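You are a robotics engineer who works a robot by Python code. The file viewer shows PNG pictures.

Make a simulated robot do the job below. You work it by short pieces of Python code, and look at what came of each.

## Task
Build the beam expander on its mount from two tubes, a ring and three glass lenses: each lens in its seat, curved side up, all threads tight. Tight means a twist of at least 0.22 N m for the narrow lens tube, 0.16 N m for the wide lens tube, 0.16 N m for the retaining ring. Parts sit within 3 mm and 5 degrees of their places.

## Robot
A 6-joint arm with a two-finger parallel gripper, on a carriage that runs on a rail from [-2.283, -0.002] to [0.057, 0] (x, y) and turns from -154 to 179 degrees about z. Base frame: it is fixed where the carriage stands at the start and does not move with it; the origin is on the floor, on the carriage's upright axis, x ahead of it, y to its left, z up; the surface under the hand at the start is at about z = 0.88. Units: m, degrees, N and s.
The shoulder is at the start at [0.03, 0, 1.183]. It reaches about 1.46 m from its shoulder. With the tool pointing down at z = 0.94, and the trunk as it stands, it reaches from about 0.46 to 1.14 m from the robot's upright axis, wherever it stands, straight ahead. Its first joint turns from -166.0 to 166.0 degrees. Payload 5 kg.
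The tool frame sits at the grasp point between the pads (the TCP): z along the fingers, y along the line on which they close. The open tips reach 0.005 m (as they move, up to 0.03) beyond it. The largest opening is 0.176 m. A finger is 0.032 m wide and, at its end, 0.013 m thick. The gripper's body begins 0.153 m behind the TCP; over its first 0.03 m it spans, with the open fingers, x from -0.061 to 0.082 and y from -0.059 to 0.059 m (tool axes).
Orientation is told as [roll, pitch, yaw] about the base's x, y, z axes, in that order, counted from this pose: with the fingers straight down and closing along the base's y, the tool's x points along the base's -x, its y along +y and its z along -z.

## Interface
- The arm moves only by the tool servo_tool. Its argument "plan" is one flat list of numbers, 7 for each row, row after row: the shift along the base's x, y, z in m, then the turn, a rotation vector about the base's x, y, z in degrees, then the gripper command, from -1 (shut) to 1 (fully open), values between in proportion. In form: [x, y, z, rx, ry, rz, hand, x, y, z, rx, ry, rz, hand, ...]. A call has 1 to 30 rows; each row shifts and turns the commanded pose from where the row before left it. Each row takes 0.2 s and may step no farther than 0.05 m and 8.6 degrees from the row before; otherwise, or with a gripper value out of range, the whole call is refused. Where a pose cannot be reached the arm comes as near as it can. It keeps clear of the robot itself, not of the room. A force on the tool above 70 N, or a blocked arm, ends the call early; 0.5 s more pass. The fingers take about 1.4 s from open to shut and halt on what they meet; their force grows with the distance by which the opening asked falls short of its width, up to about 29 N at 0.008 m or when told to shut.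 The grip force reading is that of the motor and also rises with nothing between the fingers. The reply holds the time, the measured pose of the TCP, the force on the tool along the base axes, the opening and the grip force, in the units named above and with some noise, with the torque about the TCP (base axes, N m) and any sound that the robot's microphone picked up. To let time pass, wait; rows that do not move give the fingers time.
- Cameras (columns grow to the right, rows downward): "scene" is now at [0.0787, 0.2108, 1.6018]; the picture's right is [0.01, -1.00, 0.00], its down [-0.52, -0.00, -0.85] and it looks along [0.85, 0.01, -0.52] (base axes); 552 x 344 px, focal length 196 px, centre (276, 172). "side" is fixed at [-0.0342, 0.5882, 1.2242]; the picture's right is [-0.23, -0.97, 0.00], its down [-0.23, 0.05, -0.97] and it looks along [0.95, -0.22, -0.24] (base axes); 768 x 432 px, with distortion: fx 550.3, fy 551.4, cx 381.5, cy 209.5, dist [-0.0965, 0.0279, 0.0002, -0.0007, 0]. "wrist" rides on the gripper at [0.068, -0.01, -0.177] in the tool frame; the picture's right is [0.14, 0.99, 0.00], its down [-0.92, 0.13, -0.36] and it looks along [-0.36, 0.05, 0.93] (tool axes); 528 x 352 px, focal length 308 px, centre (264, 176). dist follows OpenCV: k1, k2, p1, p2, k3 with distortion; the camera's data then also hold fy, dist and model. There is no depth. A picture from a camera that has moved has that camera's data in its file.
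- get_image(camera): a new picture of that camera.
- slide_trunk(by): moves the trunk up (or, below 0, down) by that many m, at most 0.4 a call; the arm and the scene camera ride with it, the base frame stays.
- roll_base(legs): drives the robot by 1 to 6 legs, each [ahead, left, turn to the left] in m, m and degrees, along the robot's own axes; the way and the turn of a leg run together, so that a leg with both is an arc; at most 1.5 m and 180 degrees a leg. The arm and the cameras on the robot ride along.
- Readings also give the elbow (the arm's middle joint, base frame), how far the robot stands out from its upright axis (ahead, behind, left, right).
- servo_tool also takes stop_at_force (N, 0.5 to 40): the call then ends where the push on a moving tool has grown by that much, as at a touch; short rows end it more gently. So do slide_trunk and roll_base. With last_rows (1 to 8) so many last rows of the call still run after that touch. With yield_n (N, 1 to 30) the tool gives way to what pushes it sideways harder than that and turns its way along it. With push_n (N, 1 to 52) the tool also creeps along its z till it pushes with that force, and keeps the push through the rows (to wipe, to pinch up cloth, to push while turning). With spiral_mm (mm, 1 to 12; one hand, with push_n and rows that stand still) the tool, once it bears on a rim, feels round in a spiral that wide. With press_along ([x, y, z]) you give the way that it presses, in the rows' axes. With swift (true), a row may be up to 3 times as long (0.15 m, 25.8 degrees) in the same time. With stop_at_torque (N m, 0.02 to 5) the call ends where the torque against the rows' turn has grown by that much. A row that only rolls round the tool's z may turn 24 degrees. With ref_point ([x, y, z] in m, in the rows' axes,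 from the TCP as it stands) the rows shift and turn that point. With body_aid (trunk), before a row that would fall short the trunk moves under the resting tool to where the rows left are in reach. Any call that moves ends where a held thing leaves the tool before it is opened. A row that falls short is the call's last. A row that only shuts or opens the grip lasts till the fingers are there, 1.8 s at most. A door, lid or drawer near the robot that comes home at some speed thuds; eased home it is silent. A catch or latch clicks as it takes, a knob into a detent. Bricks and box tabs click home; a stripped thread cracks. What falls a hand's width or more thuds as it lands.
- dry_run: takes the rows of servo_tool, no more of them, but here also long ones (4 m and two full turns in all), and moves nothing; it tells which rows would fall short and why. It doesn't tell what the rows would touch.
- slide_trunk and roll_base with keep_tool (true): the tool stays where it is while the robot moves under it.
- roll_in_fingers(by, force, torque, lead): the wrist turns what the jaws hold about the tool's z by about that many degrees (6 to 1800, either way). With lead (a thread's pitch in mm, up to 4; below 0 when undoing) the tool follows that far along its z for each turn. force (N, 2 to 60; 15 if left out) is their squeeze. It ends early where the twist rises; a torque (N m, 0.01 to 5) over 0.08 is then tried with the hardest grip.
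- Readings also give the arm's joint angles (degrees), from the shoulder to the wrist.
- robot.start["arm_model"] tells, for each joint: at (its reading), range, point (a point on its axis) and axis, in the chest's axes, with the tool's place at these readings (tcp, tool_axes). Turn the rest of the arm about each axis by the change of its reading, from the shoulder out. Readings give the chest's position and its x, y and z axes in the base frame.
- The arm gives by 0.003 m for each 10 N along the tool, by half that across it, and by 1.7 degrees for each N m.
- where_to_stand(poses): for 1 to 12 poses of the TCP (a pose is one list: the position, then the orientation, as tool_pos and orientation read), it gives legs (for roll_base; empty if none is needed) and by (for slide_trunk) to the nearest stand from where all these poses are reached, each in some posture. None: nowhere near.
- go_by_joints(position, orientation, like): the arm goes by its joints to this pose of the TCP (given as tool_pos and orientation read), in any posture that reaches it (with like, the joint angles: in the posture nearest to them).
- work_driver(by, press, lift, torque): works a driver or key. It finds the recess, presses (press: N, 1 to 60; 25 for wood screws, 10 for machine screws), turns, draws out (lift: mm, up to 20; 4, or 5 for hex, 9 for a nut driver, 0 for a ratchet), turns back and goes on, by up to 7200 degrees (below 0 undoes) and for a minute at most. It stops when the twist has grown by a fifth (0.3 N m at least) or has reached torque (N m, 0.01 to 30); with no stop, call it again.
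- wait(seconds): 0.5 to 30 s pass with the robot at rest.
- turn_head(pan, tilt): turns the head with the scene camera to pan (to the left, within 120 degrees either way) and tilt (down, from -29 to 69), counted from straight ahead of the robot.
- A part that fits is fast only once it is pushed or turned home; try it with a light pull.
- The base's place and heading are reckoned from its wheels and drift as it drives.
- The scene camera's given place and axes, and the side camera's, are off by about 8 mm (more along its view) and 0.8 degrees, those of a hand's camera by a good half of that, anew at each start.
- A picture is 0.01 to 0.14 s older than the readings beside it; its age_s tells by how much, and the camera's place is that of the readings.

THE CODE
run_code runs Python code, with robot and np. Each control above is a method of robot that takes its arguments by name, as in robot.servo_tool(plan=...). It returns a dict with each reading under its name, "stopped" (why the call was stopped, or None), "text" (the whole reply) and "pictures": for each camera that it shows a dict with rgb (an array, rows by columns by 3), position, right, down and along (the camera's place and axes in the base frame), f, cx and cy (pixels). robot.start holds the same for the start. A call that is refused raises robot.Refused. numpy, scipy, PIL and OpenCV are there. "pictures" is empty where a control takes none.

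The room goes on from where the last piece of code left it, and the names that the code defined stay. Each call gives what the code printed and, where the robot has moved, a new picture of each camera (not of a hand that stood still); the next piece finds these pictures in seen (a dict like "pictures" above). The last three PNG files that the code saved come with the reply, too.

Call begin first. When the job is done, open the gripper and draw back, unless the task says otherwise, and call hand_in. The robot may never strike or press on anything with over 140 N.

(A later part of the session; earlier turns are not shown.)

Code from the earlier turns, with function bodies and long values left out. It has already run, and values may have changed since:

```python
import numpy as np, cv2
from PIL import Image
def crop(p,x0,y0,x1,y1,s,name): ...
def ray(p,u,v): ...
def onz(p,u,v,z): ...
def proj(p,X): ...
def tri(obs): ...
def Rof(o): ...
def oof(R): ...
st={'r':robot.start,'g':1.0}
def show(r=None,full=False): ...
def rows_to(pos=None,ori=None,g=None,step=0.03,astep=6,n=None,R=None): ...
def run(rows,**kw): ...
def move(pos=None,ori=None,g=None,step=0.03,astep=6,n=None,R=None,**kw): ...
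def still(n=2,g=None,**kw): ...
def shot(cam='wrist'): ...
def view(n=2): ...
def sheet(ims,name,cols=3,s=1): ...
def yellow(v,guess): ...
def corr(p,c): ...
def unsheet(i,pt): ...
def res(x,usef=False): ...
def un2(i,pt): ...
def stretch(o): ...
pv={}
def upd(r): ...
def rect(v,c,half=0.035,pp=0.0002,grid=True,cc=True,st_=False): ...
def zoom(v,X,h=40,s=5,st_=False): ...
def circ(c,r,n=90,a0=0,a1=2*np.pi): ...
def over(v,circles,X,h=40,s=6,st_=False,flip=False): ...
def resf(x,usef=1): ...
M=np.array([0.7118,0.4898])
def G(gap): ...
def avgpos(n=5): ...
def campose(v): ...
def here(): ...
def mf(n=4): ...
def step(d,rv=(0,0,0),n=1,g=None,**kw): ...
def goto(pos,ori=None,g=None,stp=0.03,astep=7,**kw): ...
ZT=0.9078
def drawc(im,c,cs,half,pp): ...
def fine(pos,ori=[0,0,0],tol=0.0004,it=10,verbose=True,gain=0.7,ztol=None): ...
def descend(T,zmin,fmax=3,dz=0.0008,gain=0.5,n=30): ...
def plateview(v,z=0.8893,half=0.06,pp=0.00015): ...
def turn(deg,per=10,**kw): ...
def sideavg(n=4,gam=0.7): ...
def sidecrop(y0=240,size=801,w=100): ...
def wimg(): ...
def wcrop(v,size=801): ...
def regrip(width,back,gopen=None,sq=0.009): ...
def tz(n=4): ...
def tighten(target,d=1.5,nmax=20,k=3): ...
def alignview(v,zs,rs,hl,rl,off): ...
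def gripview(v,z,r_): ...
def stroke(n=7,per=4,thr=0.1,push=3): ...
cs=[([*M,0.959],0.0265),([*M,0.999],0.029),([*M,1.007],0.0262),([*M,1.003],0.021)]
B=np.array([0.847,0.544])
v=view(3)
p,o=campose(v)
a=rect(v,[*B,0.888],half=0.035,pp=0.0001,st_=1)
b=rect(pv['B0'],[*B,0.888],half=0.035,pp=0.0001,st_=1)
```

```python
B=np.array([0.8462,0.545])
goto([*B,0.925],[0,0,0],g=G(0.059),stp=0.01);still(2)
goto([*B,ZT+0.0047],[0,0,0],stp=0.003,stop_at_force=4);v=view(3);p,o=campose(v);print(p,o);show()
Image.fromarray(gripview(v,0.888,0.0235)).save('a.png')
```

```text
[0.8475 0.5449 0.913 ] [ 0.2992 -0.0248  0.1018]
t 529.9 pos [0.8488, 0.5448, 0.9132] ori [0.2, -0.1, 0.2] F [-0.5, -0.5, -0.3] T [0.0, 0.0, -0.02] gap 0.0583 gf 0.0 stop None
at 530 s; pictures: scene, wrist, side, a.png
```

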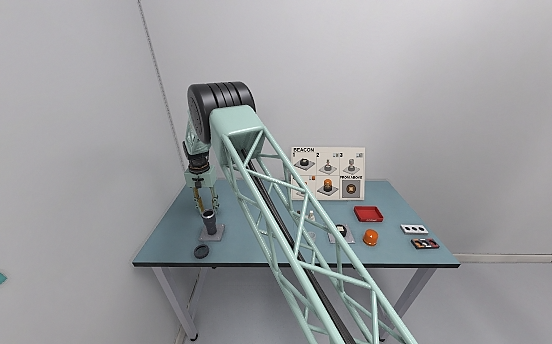

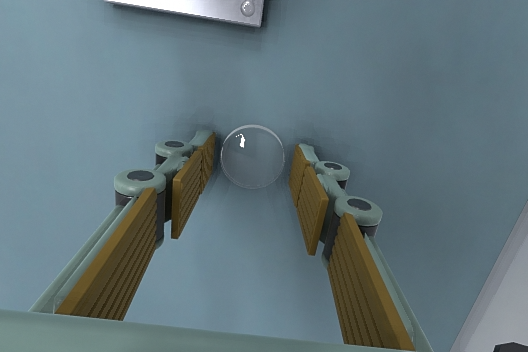

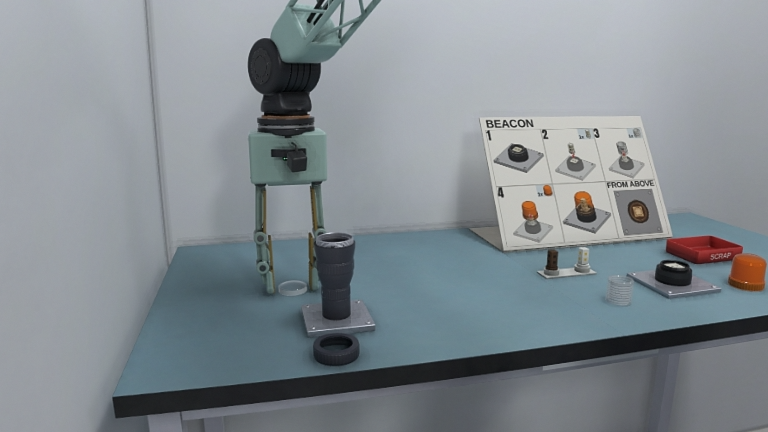

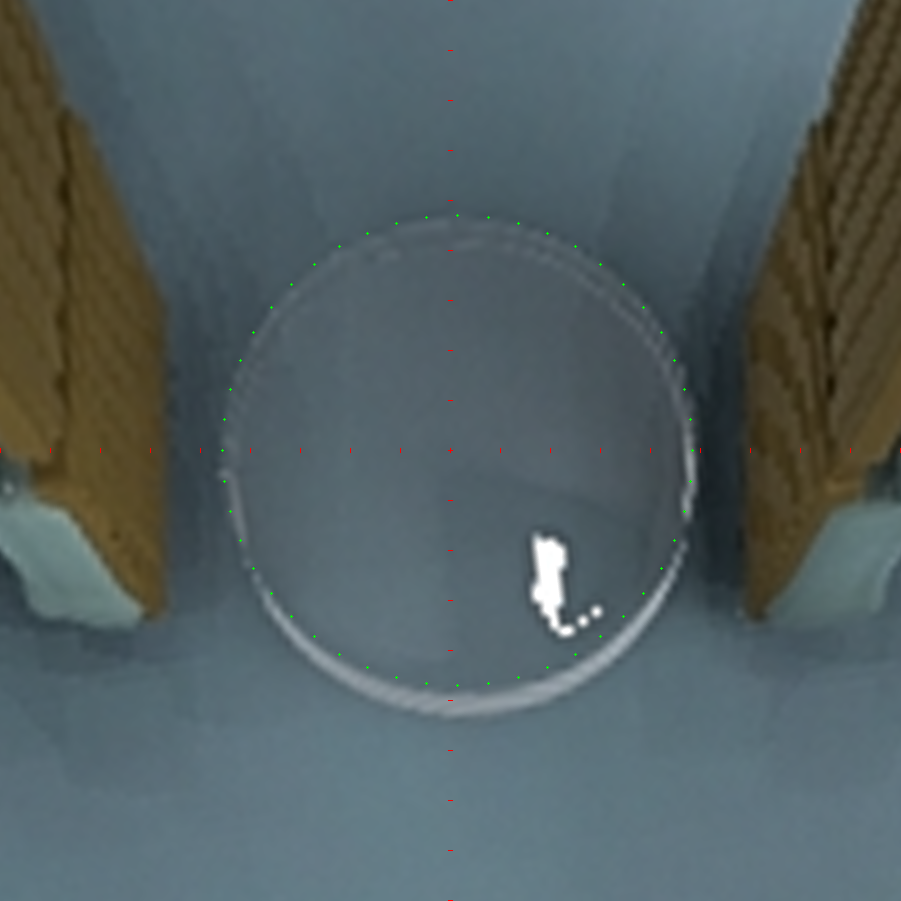

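```python
still(1,g=G(0.042));still(3);show();v0=view();p0,o0=campose(v0);print(p0,o0)
step([0,0,0.02],n=4);step([0,0,0.03],n=2);v=view();p,o=campose(v);show()
HB=p0[2]-0.879
sheet([gripview(v0,0.888,0.0235),gripview(v,0.888+p[2]-p0[2],0.0235)],'a.png',2,0.8)
if st['r']['finger_gap']>0.045:
    goto([*B,1.10],[0,0,0],stp=0.025);goto([0.65,0.54,1.25],[0,0,0],stp=0.025);still(3);show()
    sv=robot.get_image(camera='side')['pictures']['side'];sv=dict(sv);sv['rgb']=sideavg(4,1.0)
    Image.fromarray(zoom(sv,here()[0]+[0,0,-0.025],h=40,s=10)).save('b.png')
```

```text
t 531.5 pos [0.8486, 0.5449, 0.9131] ori [0.3, 0.1, 0.1] F [-1.3, -0.9, 0.3] T [0.0, -0.03, 0.04] gap 0.0468 gf 13.4 stop None
[0.8487 0.5458 0.9133] [0.3545 0.1409 0.1903]
t 534.5 pos [0.8477, 0.5465, 0.9615] ori [0.4, 0.2, 0.1] F [0.3, -1.0, 0.4] T [-0.01, 0.02, 0.0] gap 0.0468 gf 13.7 stop None
t 539.3 pos [0.6484, 0.5394, 1.2519] ori [0.0, -0.1, 0.1] F [0.5, -0.7, 0.0] T [0.03, -0.01, -0.01] gap 0.0468 gf 14.1 stop None
at 539 s; pictures: scene, wrist, side, a.png, b.png
```

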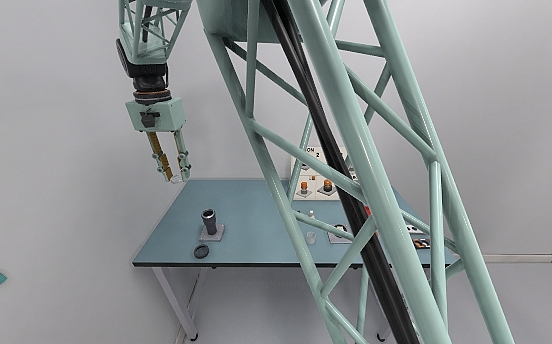

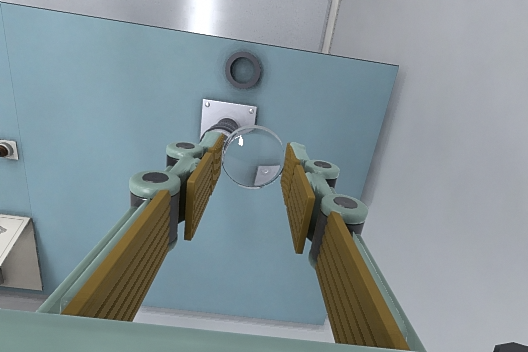

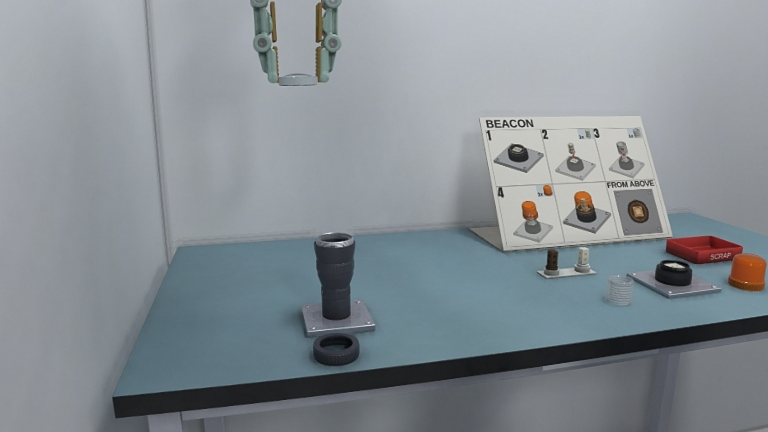

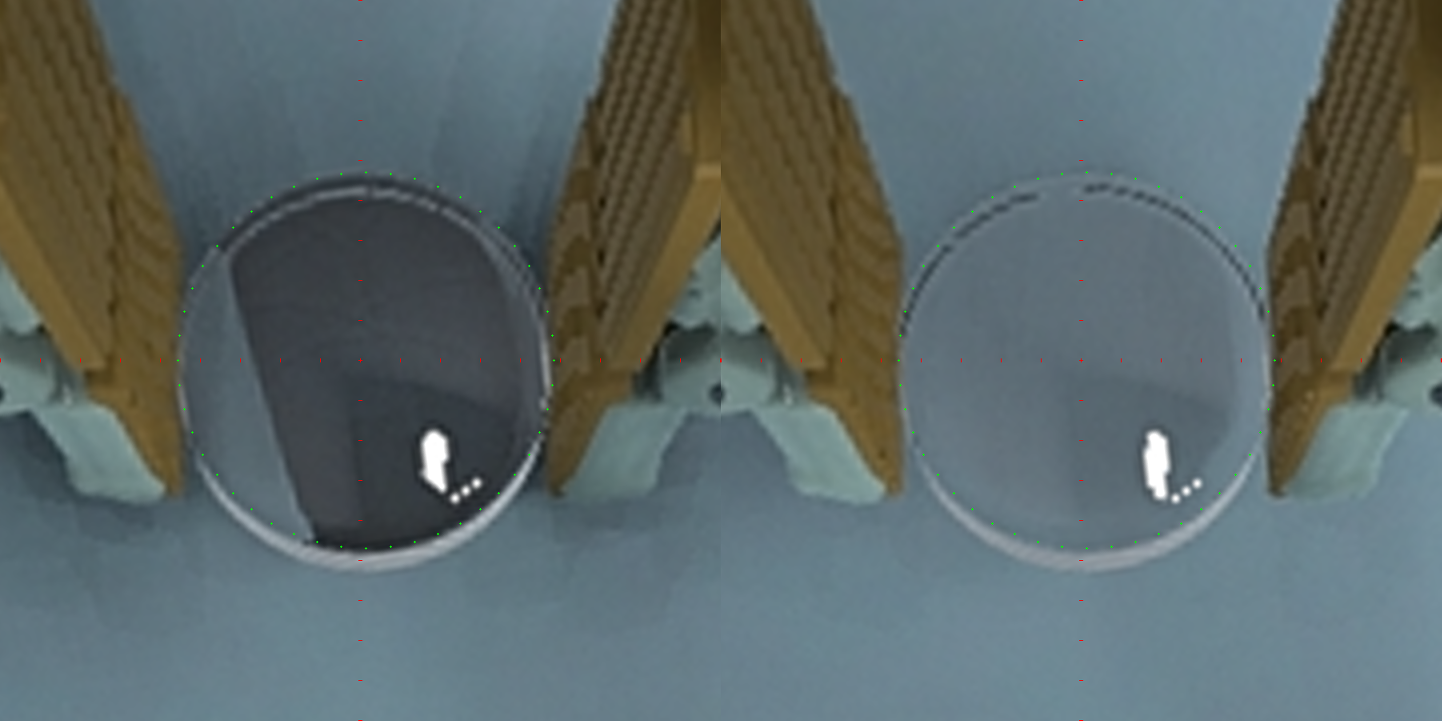

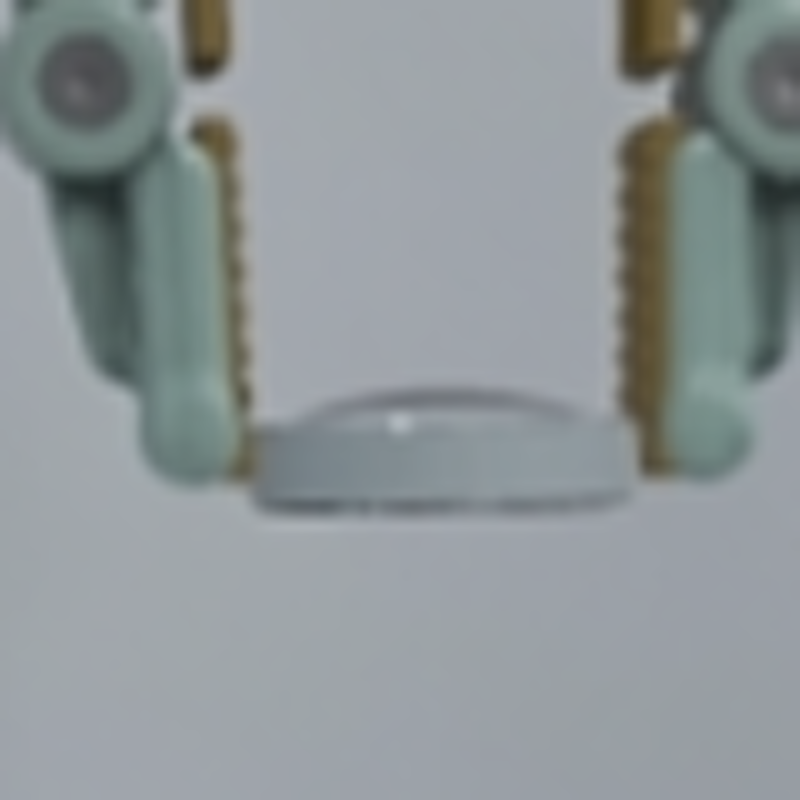

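```python
off=np.array([-0.0002,-0.0007]);T=M-off
goto([*T,1.10],[0,0,0],stp=0.025);still(1)
goto([*T,1.058],[0,0,0],stp=0.01);still(2)
goto([*T,1.046],[0,0,0],stp=0.003);v=view(3);p,o=campose(v);print(p,o,T,st['r']['tool_pos'],HB)
sheet([alignview(v,1.000,[0.029,0.0265],HB,0.0234,off),plateview(v)],'a.png',2)
```

```text
[0.714  0.492  1.0457] [-0.2591 -0.0693  0.0919] [0.712  0.4905] [0.7123, 0.4924, 1.0464] 0.03433768072174703
at 545 s; pictures: scene, wrist, side, a.png
```

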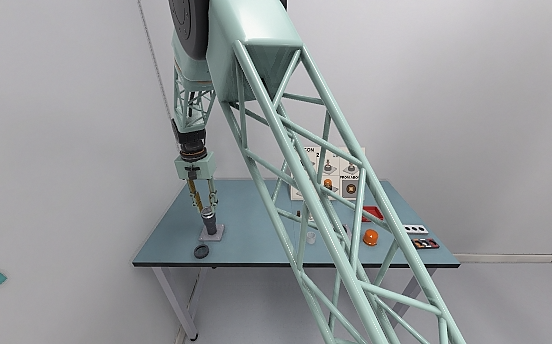

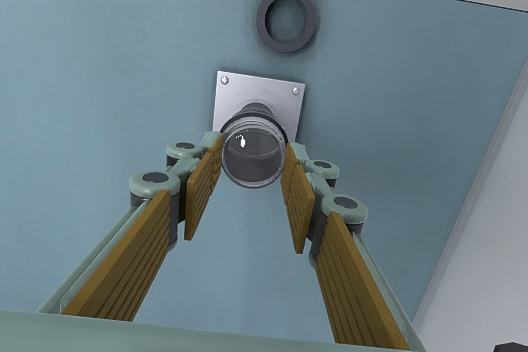

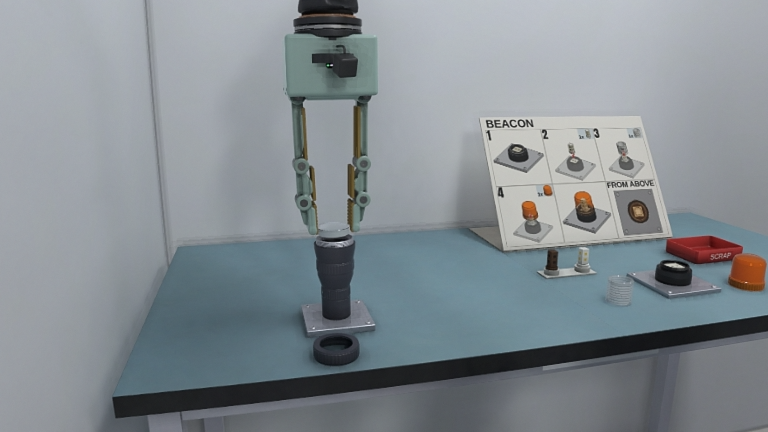

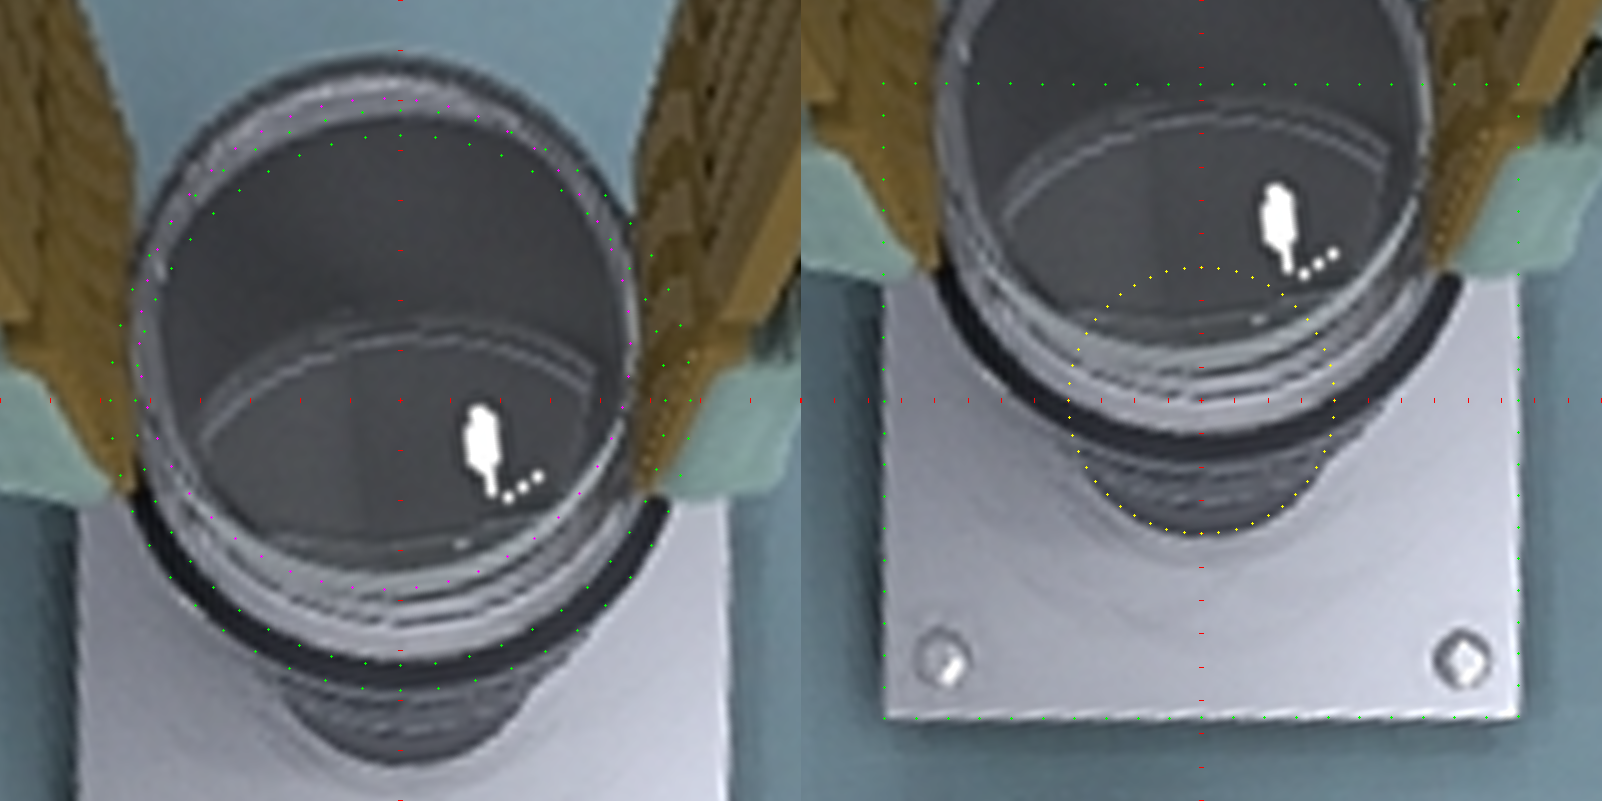

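```python
off=np.array([-0.0007,-0.0007]);T=M-off
step([-0.0014,-0.0014,-0.0015]);v=view(3);p,o=campose(v);print(p,o,T,st['r']['tool_pos'],st['r']['force'])
sheet([alignview(v,1.000,[0.029,0.0265],HB,0.0234,off),plateview(v)],'a.png',2)
```

```text
[0.7113 0.4901 1.045 ] [-0.2714 -0.122   0.2242] [0.7125 0.4905] [0.7114, 0.4892, 1.0459] [-0.3, -0.6, -0.2]
at 547 s; pictures: scene, wrist, side, a.png
```

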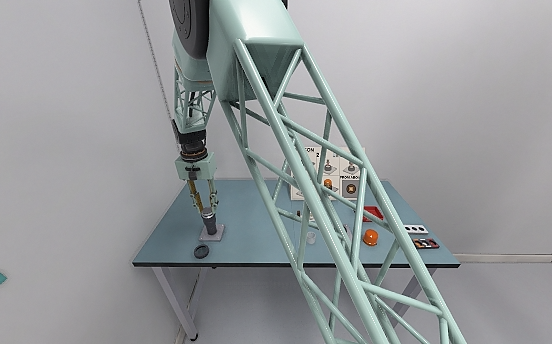

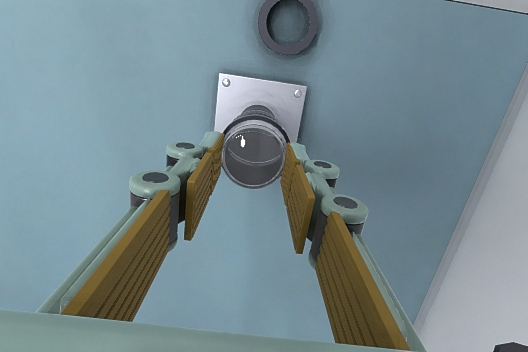

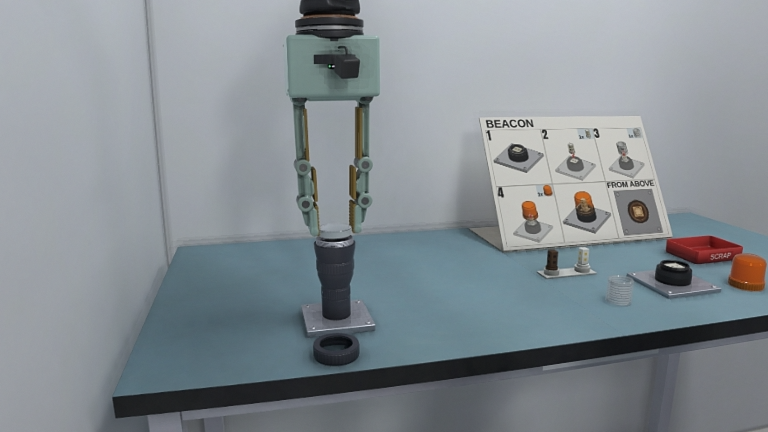

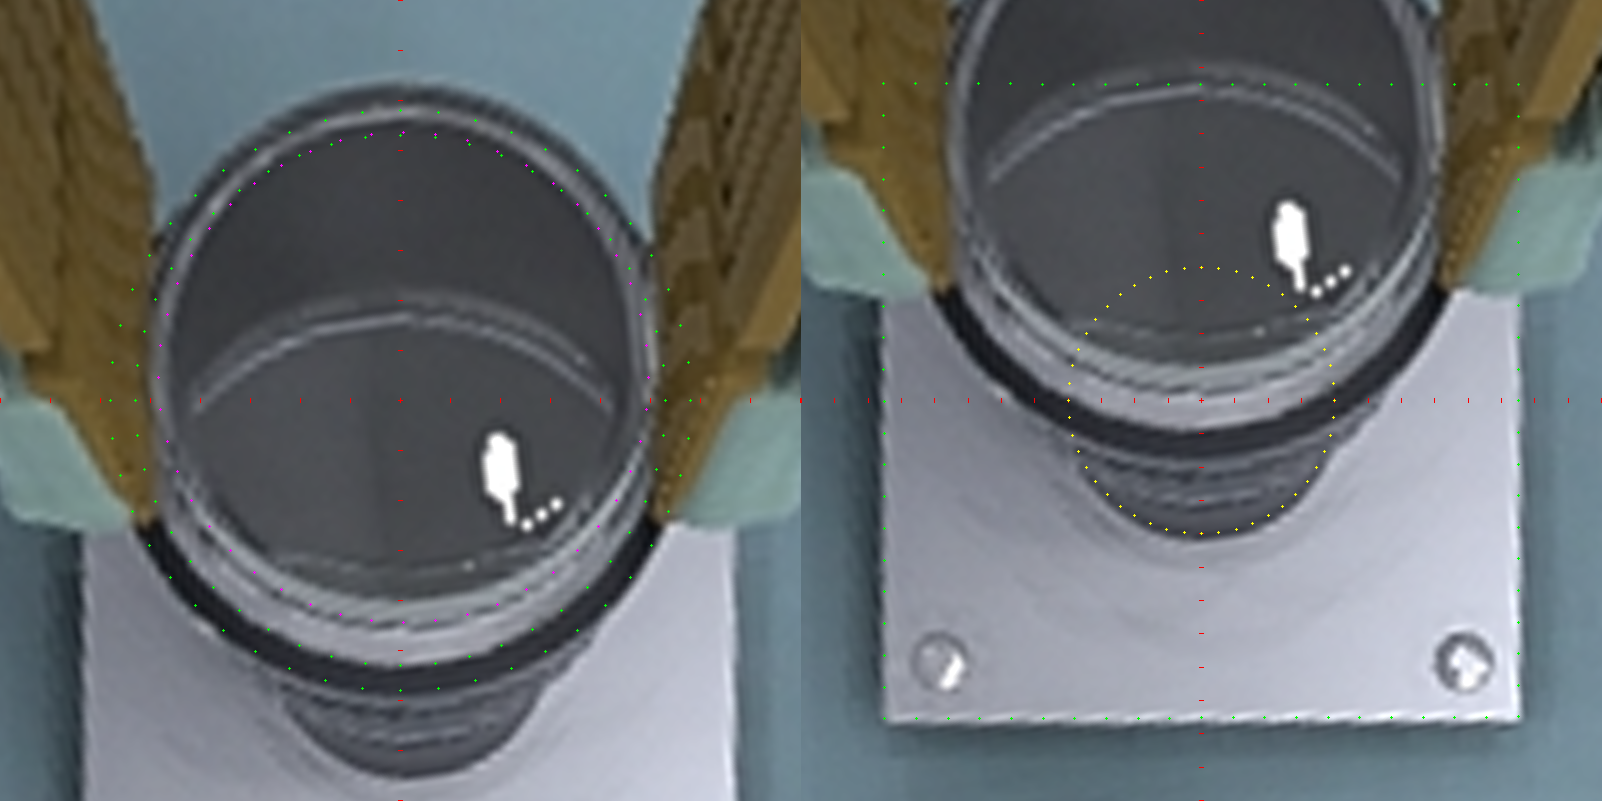

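```python
r=step([0.0006,0.0004,-0.011],n=15,stop_at_force=3);f=mf(4);p,o=here();print(p,o,f,p[2]-HB);show()
v=view()
sheet([alignview(v,1.000,[0.029,0.0265],HB,0.0234,off),sidecrop(200,801,70)],'a.png',2)
```

```text
STOP stopped in row 13: the force on the tool changed by as much as was asked; the commanded pose now lies on the row's line, as far along as the tool got
[0.7126 0.4908 1.0369] [-0.1869 -0.1835  0.0518] [3.04 0.47 0.7 ] 1.0025891002490555
t 550.6 pos [0.712, 0.4903, 1.0378] ori [-0.2, -0.2, 0.1] F [3.6, 0.8, 1.0] T [0.01, -0.05, -0.06] gap 0.0468 gf 13.7 stop None
at 551 s; pictures: scene, wrist, side, a.png
```

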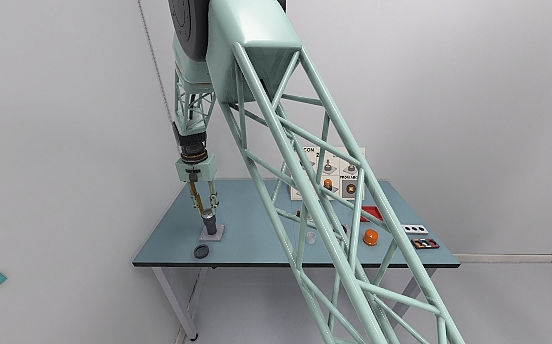

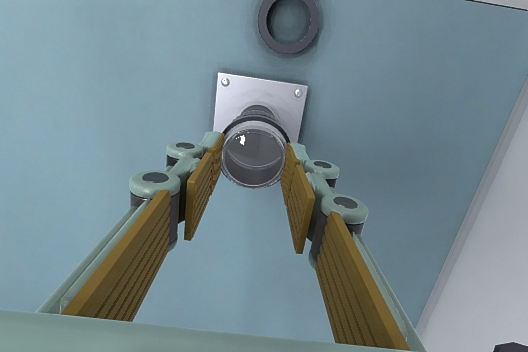

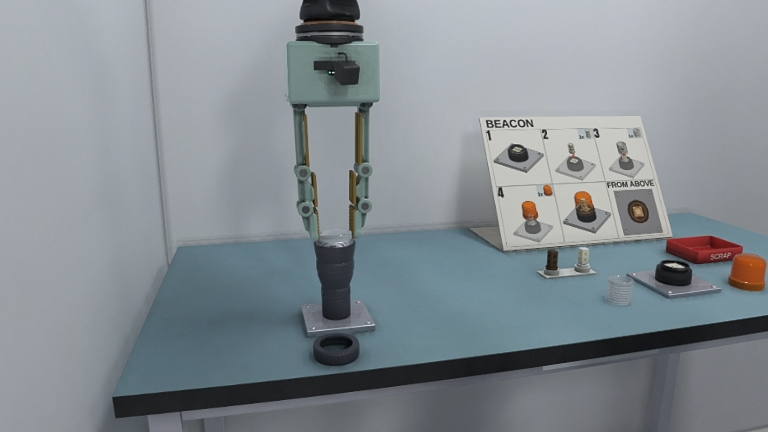

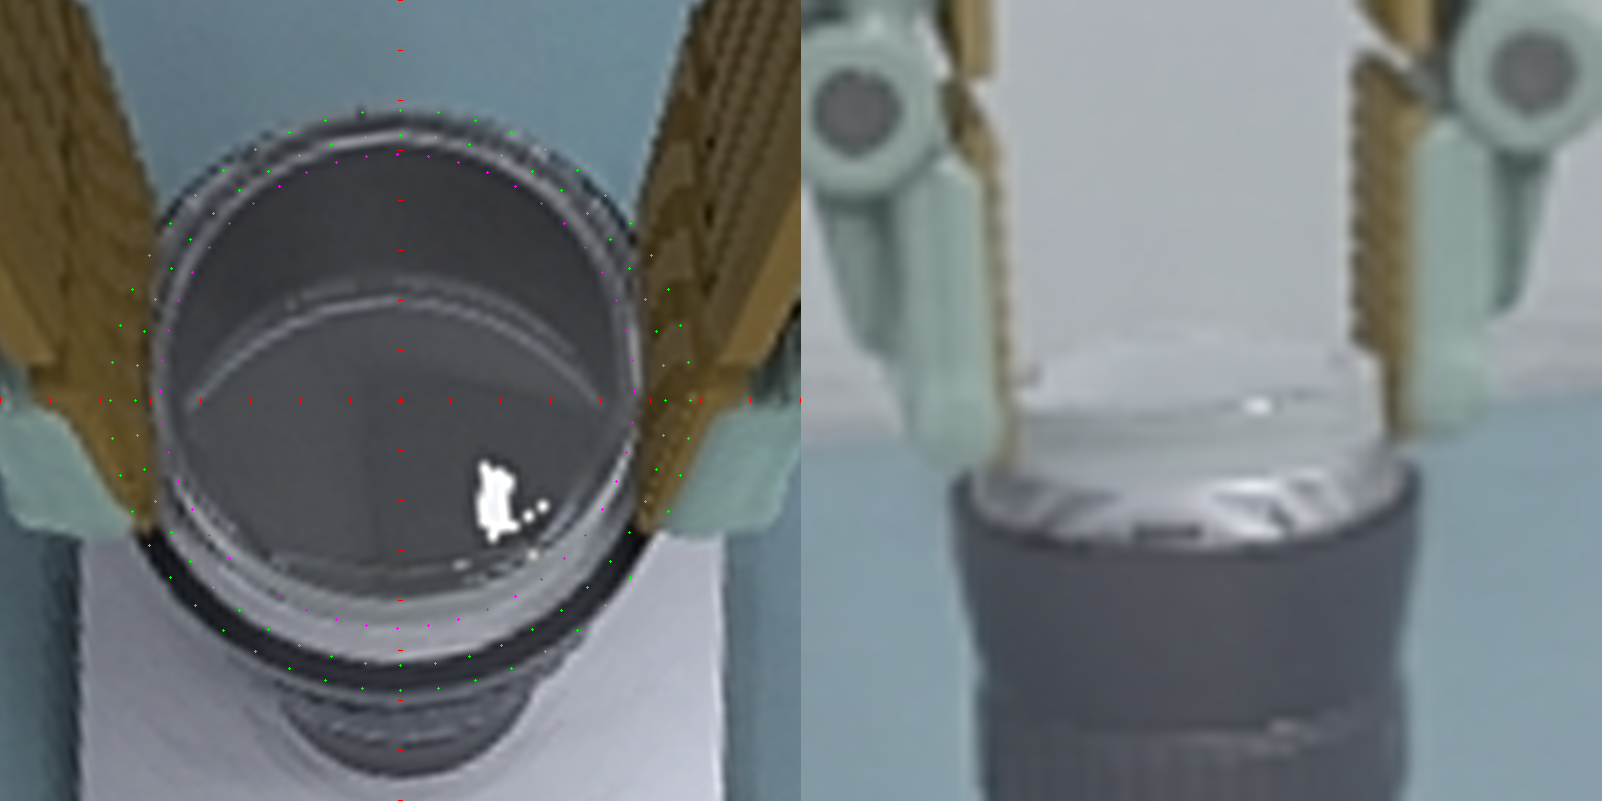

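```python
step([0.0007,0,0]);print(mf(3))
for i in range(4):
    step([0,0,-0.0006]);f=mf(3);print(here()[0],f,st['r']['ft_torque'])
    if f[2]>2.5:break
still(1,g=G(0.059));still(3);show()
step([0,0,0.035],n=3);still(1,g=G(0.11));v=view(3);pv['B7']=v
goto([0.70,0.49,1.052],[0,-50,0],g=G(0.13));v2=view(3);pv['B8']=v2
sheet([rect(v,[*M,1.007],half=0.036,pp=0.00012),cv2.resize(zoom(v2,[*M,1.002],h=55,s=6)[::-1,::-1],(601,601)),sidecrop(210,601,60)],'a.png',3)
```

```text
[1.03 0.18 0.  ]
[0.7123 0.4907 1.0374] [ 0.48 -0.05  0.02] [-0.01, -0.04, 0.0]
[0.7124 0.4908 1.0373] [ 0.7  -0.03  2.52] [0.01, 0.01, -0.04]
t 555.6 pos [0.7133, 0.4904, 1.0374] ori [-0.2, -0.1, 0.2] F [0.3, 1.1, -0.5] T [-0.02, 0.0, -0.03] gap 0.0591 gf 0.1 stop None
at 561 s; pictures: scene, wrist, side, a.png
```

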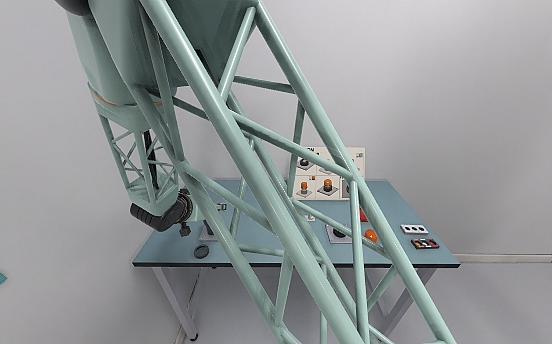

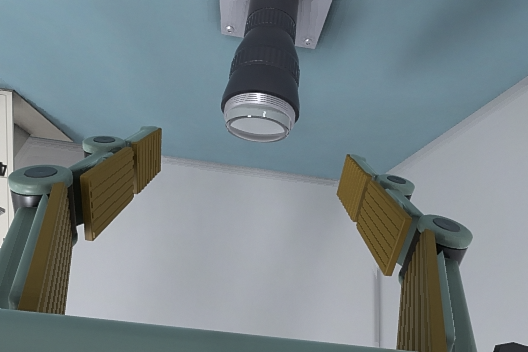

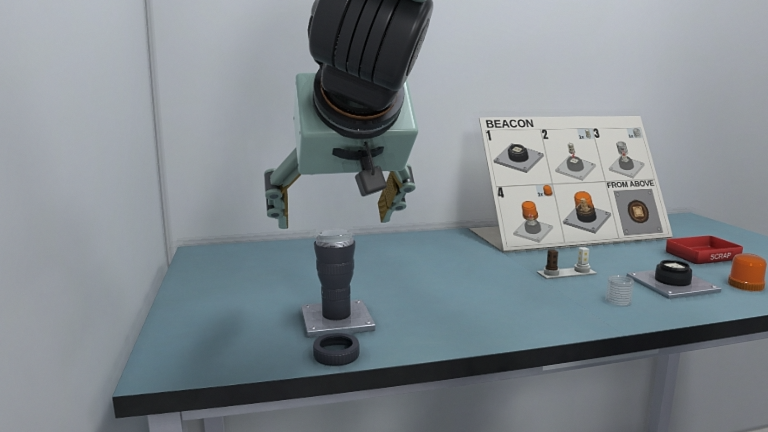

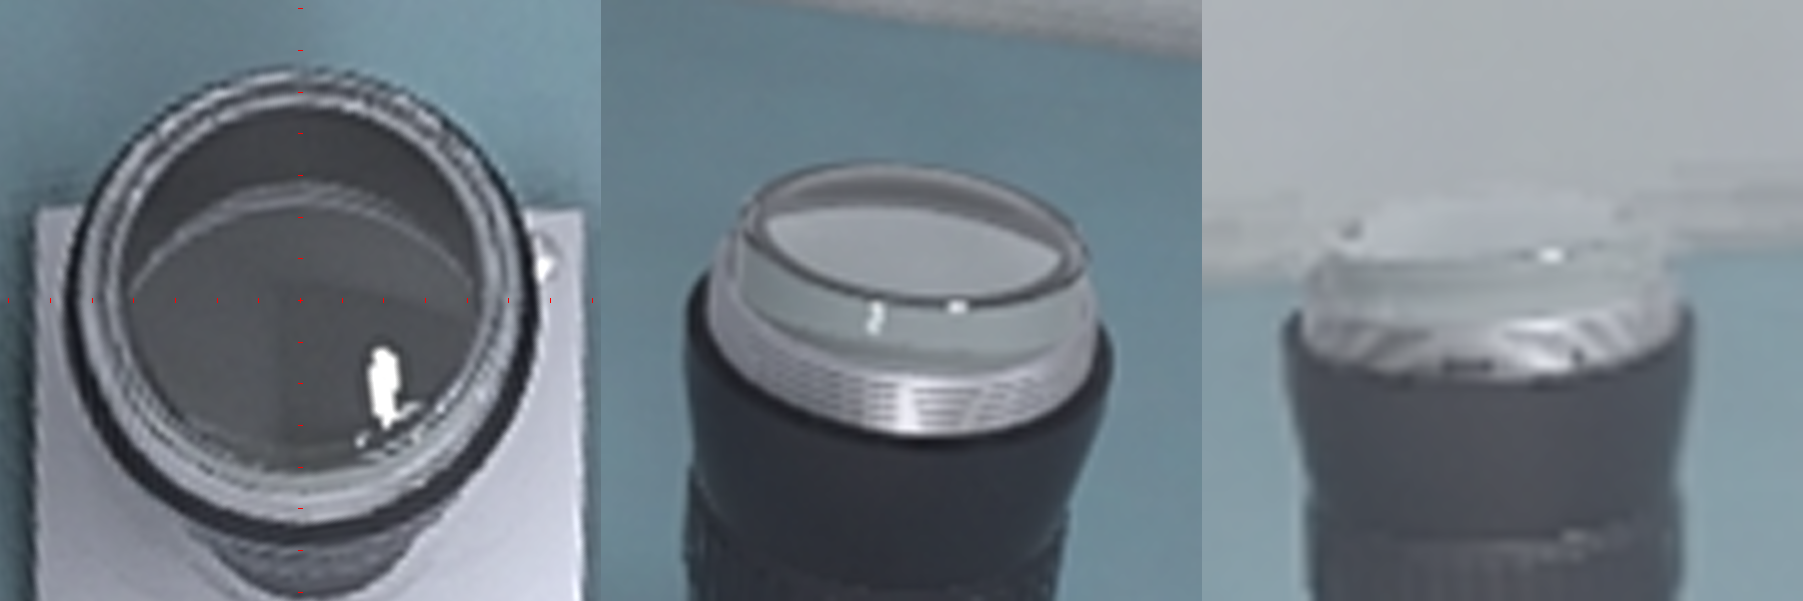

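```python
goto([0.68,0.49,1.10],[0,-50,0]);goto([0.61,0.504,1.10],[0,0,0],g=G(0.08),astep=5);print(st['r']['joint angles'])
Rg=np.array([0.607,0.5045])
goto([*Rg,0.955],[0,0,0],stp=0.02,stop_at_force=8);pv['R1']=view(3)
cs=[([*Rg,0.879],0.030),([*Rg,0.897],0.030),([*Rg,0.897],0.021)]
sheet([over(pv[k],cs,[*Rg,0.89],55,5,flip=True) for k in ['R1','R0','A1','W3','W2','T2']],'a.png',3)
```

```text
[-41.0, 32.4, 0.0, 98.7, -0.1, 49.2, 41.4]
at 572 s; pictures: scene, wrist, side, a.png
```

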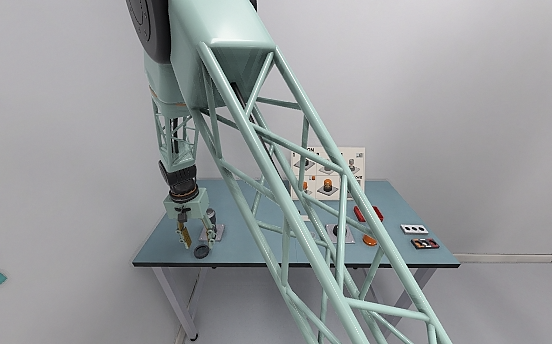

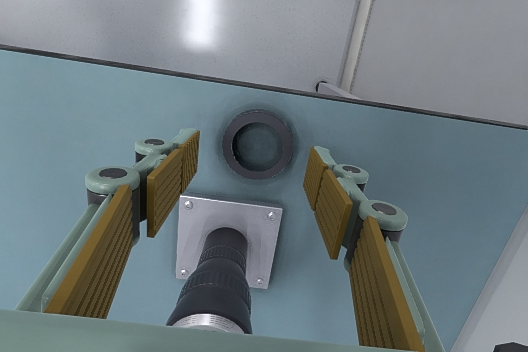

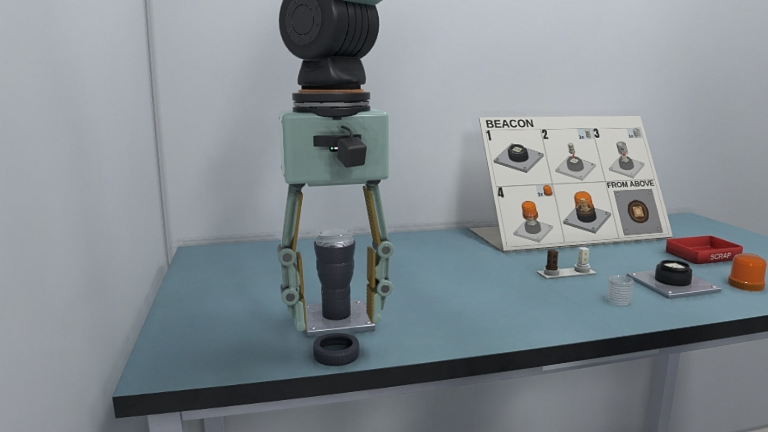

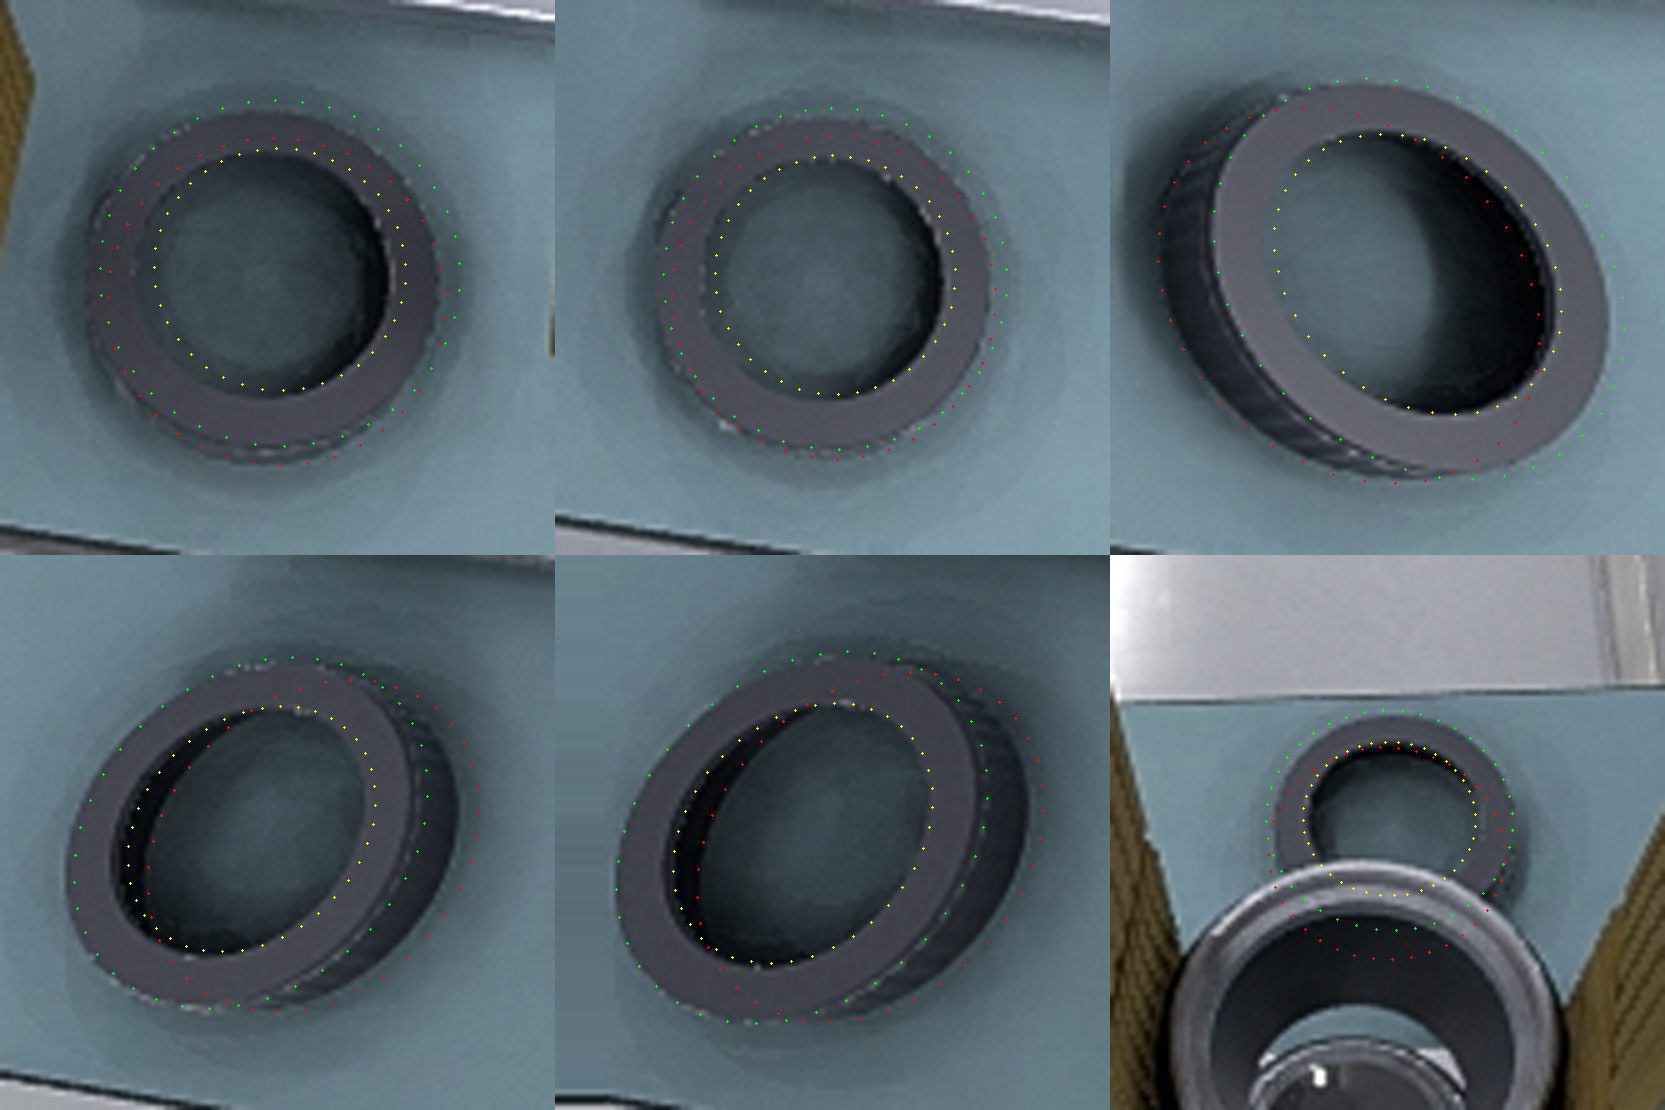

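```python
Rg=np.array([0.6062,0.5075])
goto([*Rg,0.933],[0,0,0],g=G(0.075),stp=0.01);still(2)
goto([*Rg,ZT+0.005],[0,0,0],stp=0.003,stop_at_force=4);v=view(3);p,o=campose(v);print(p,o);show()
a=gripview(v,0.8965,0.0213);drawc(a,p[:2],[(p[:2]+[0,-0.0007],0.0295,(0,255,0))],0.045,0.0001)
Image.fromarray(a).save('a.png')
```

```text
[0.6053 0.5083 0.9133] [ 0.0231  0.0597 -0.0454]
t 575.9 pos [0.6051, 0.5073, 0.9121] ori [0.0, 0.1, -0.2] F [-0.2, -0.6, 0.6] T [0.0, 0.0, -0.01] gap 0.0742 gf 0.0 stop None
at 576 s; pictures: scene, wrist, side, a.png
```

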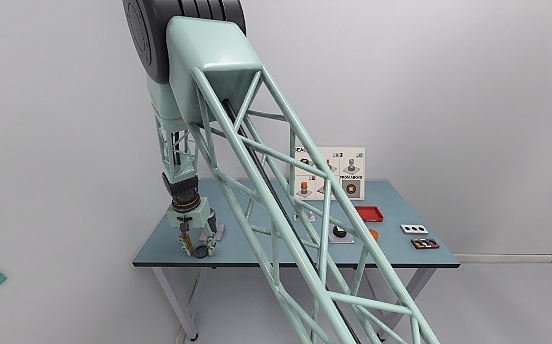

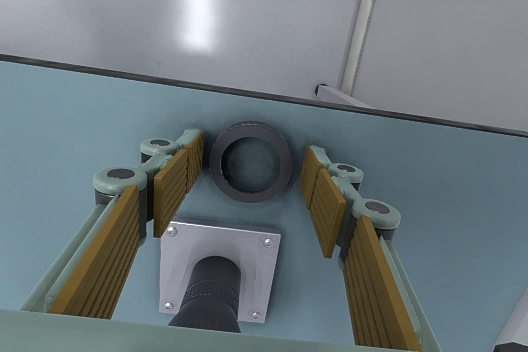

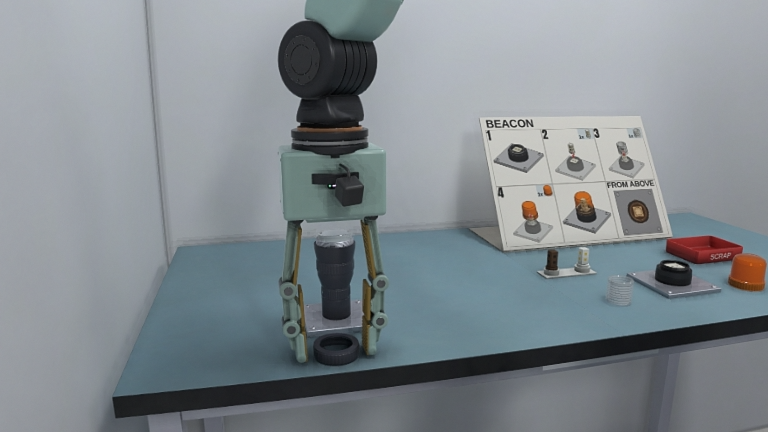

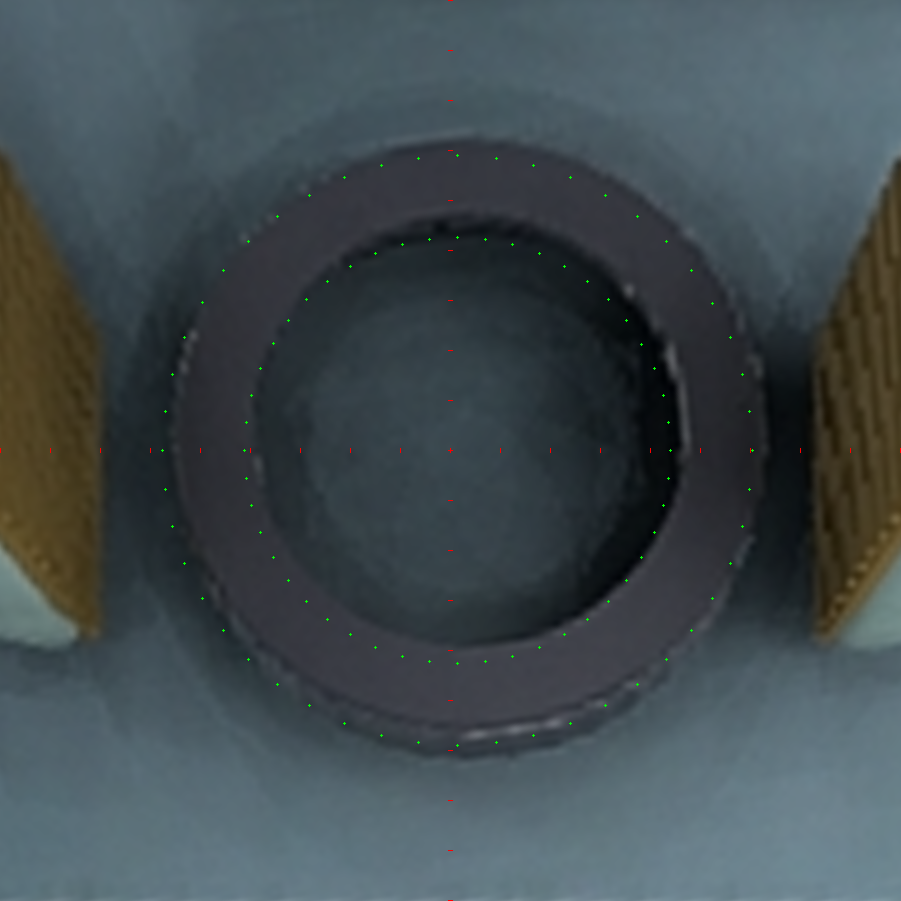

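```python
step([0.0014,-0.0008,0]);v=view(3);p,o=campose(v);print(p,o);show()
def ringview(v,z):
    p,o=campose(v);a=gripview(v,z,0.0213);drawc(a,p[:2],[(p[:2]+[0,-0.0007],0.0295,(0,255,0))],0.045,0.0001);return a
Image.fromarray(ringview(v,0.8965)).save('a.png')
```

```text
[0.6076 0.507  0.9116] [-0.0066 -0.0505 -0.0342]
t 577.1 pos [0.6069, 0.5056, 0.9125] ori [0.0, 0.1, -0.2] F [0.1, 0.7, 0.6] T [0.01, 0.05, 0.0] gap 0.0742 gf 0.0 stop None
at 577 s; pictures: scene, wrist, side, a.png
```

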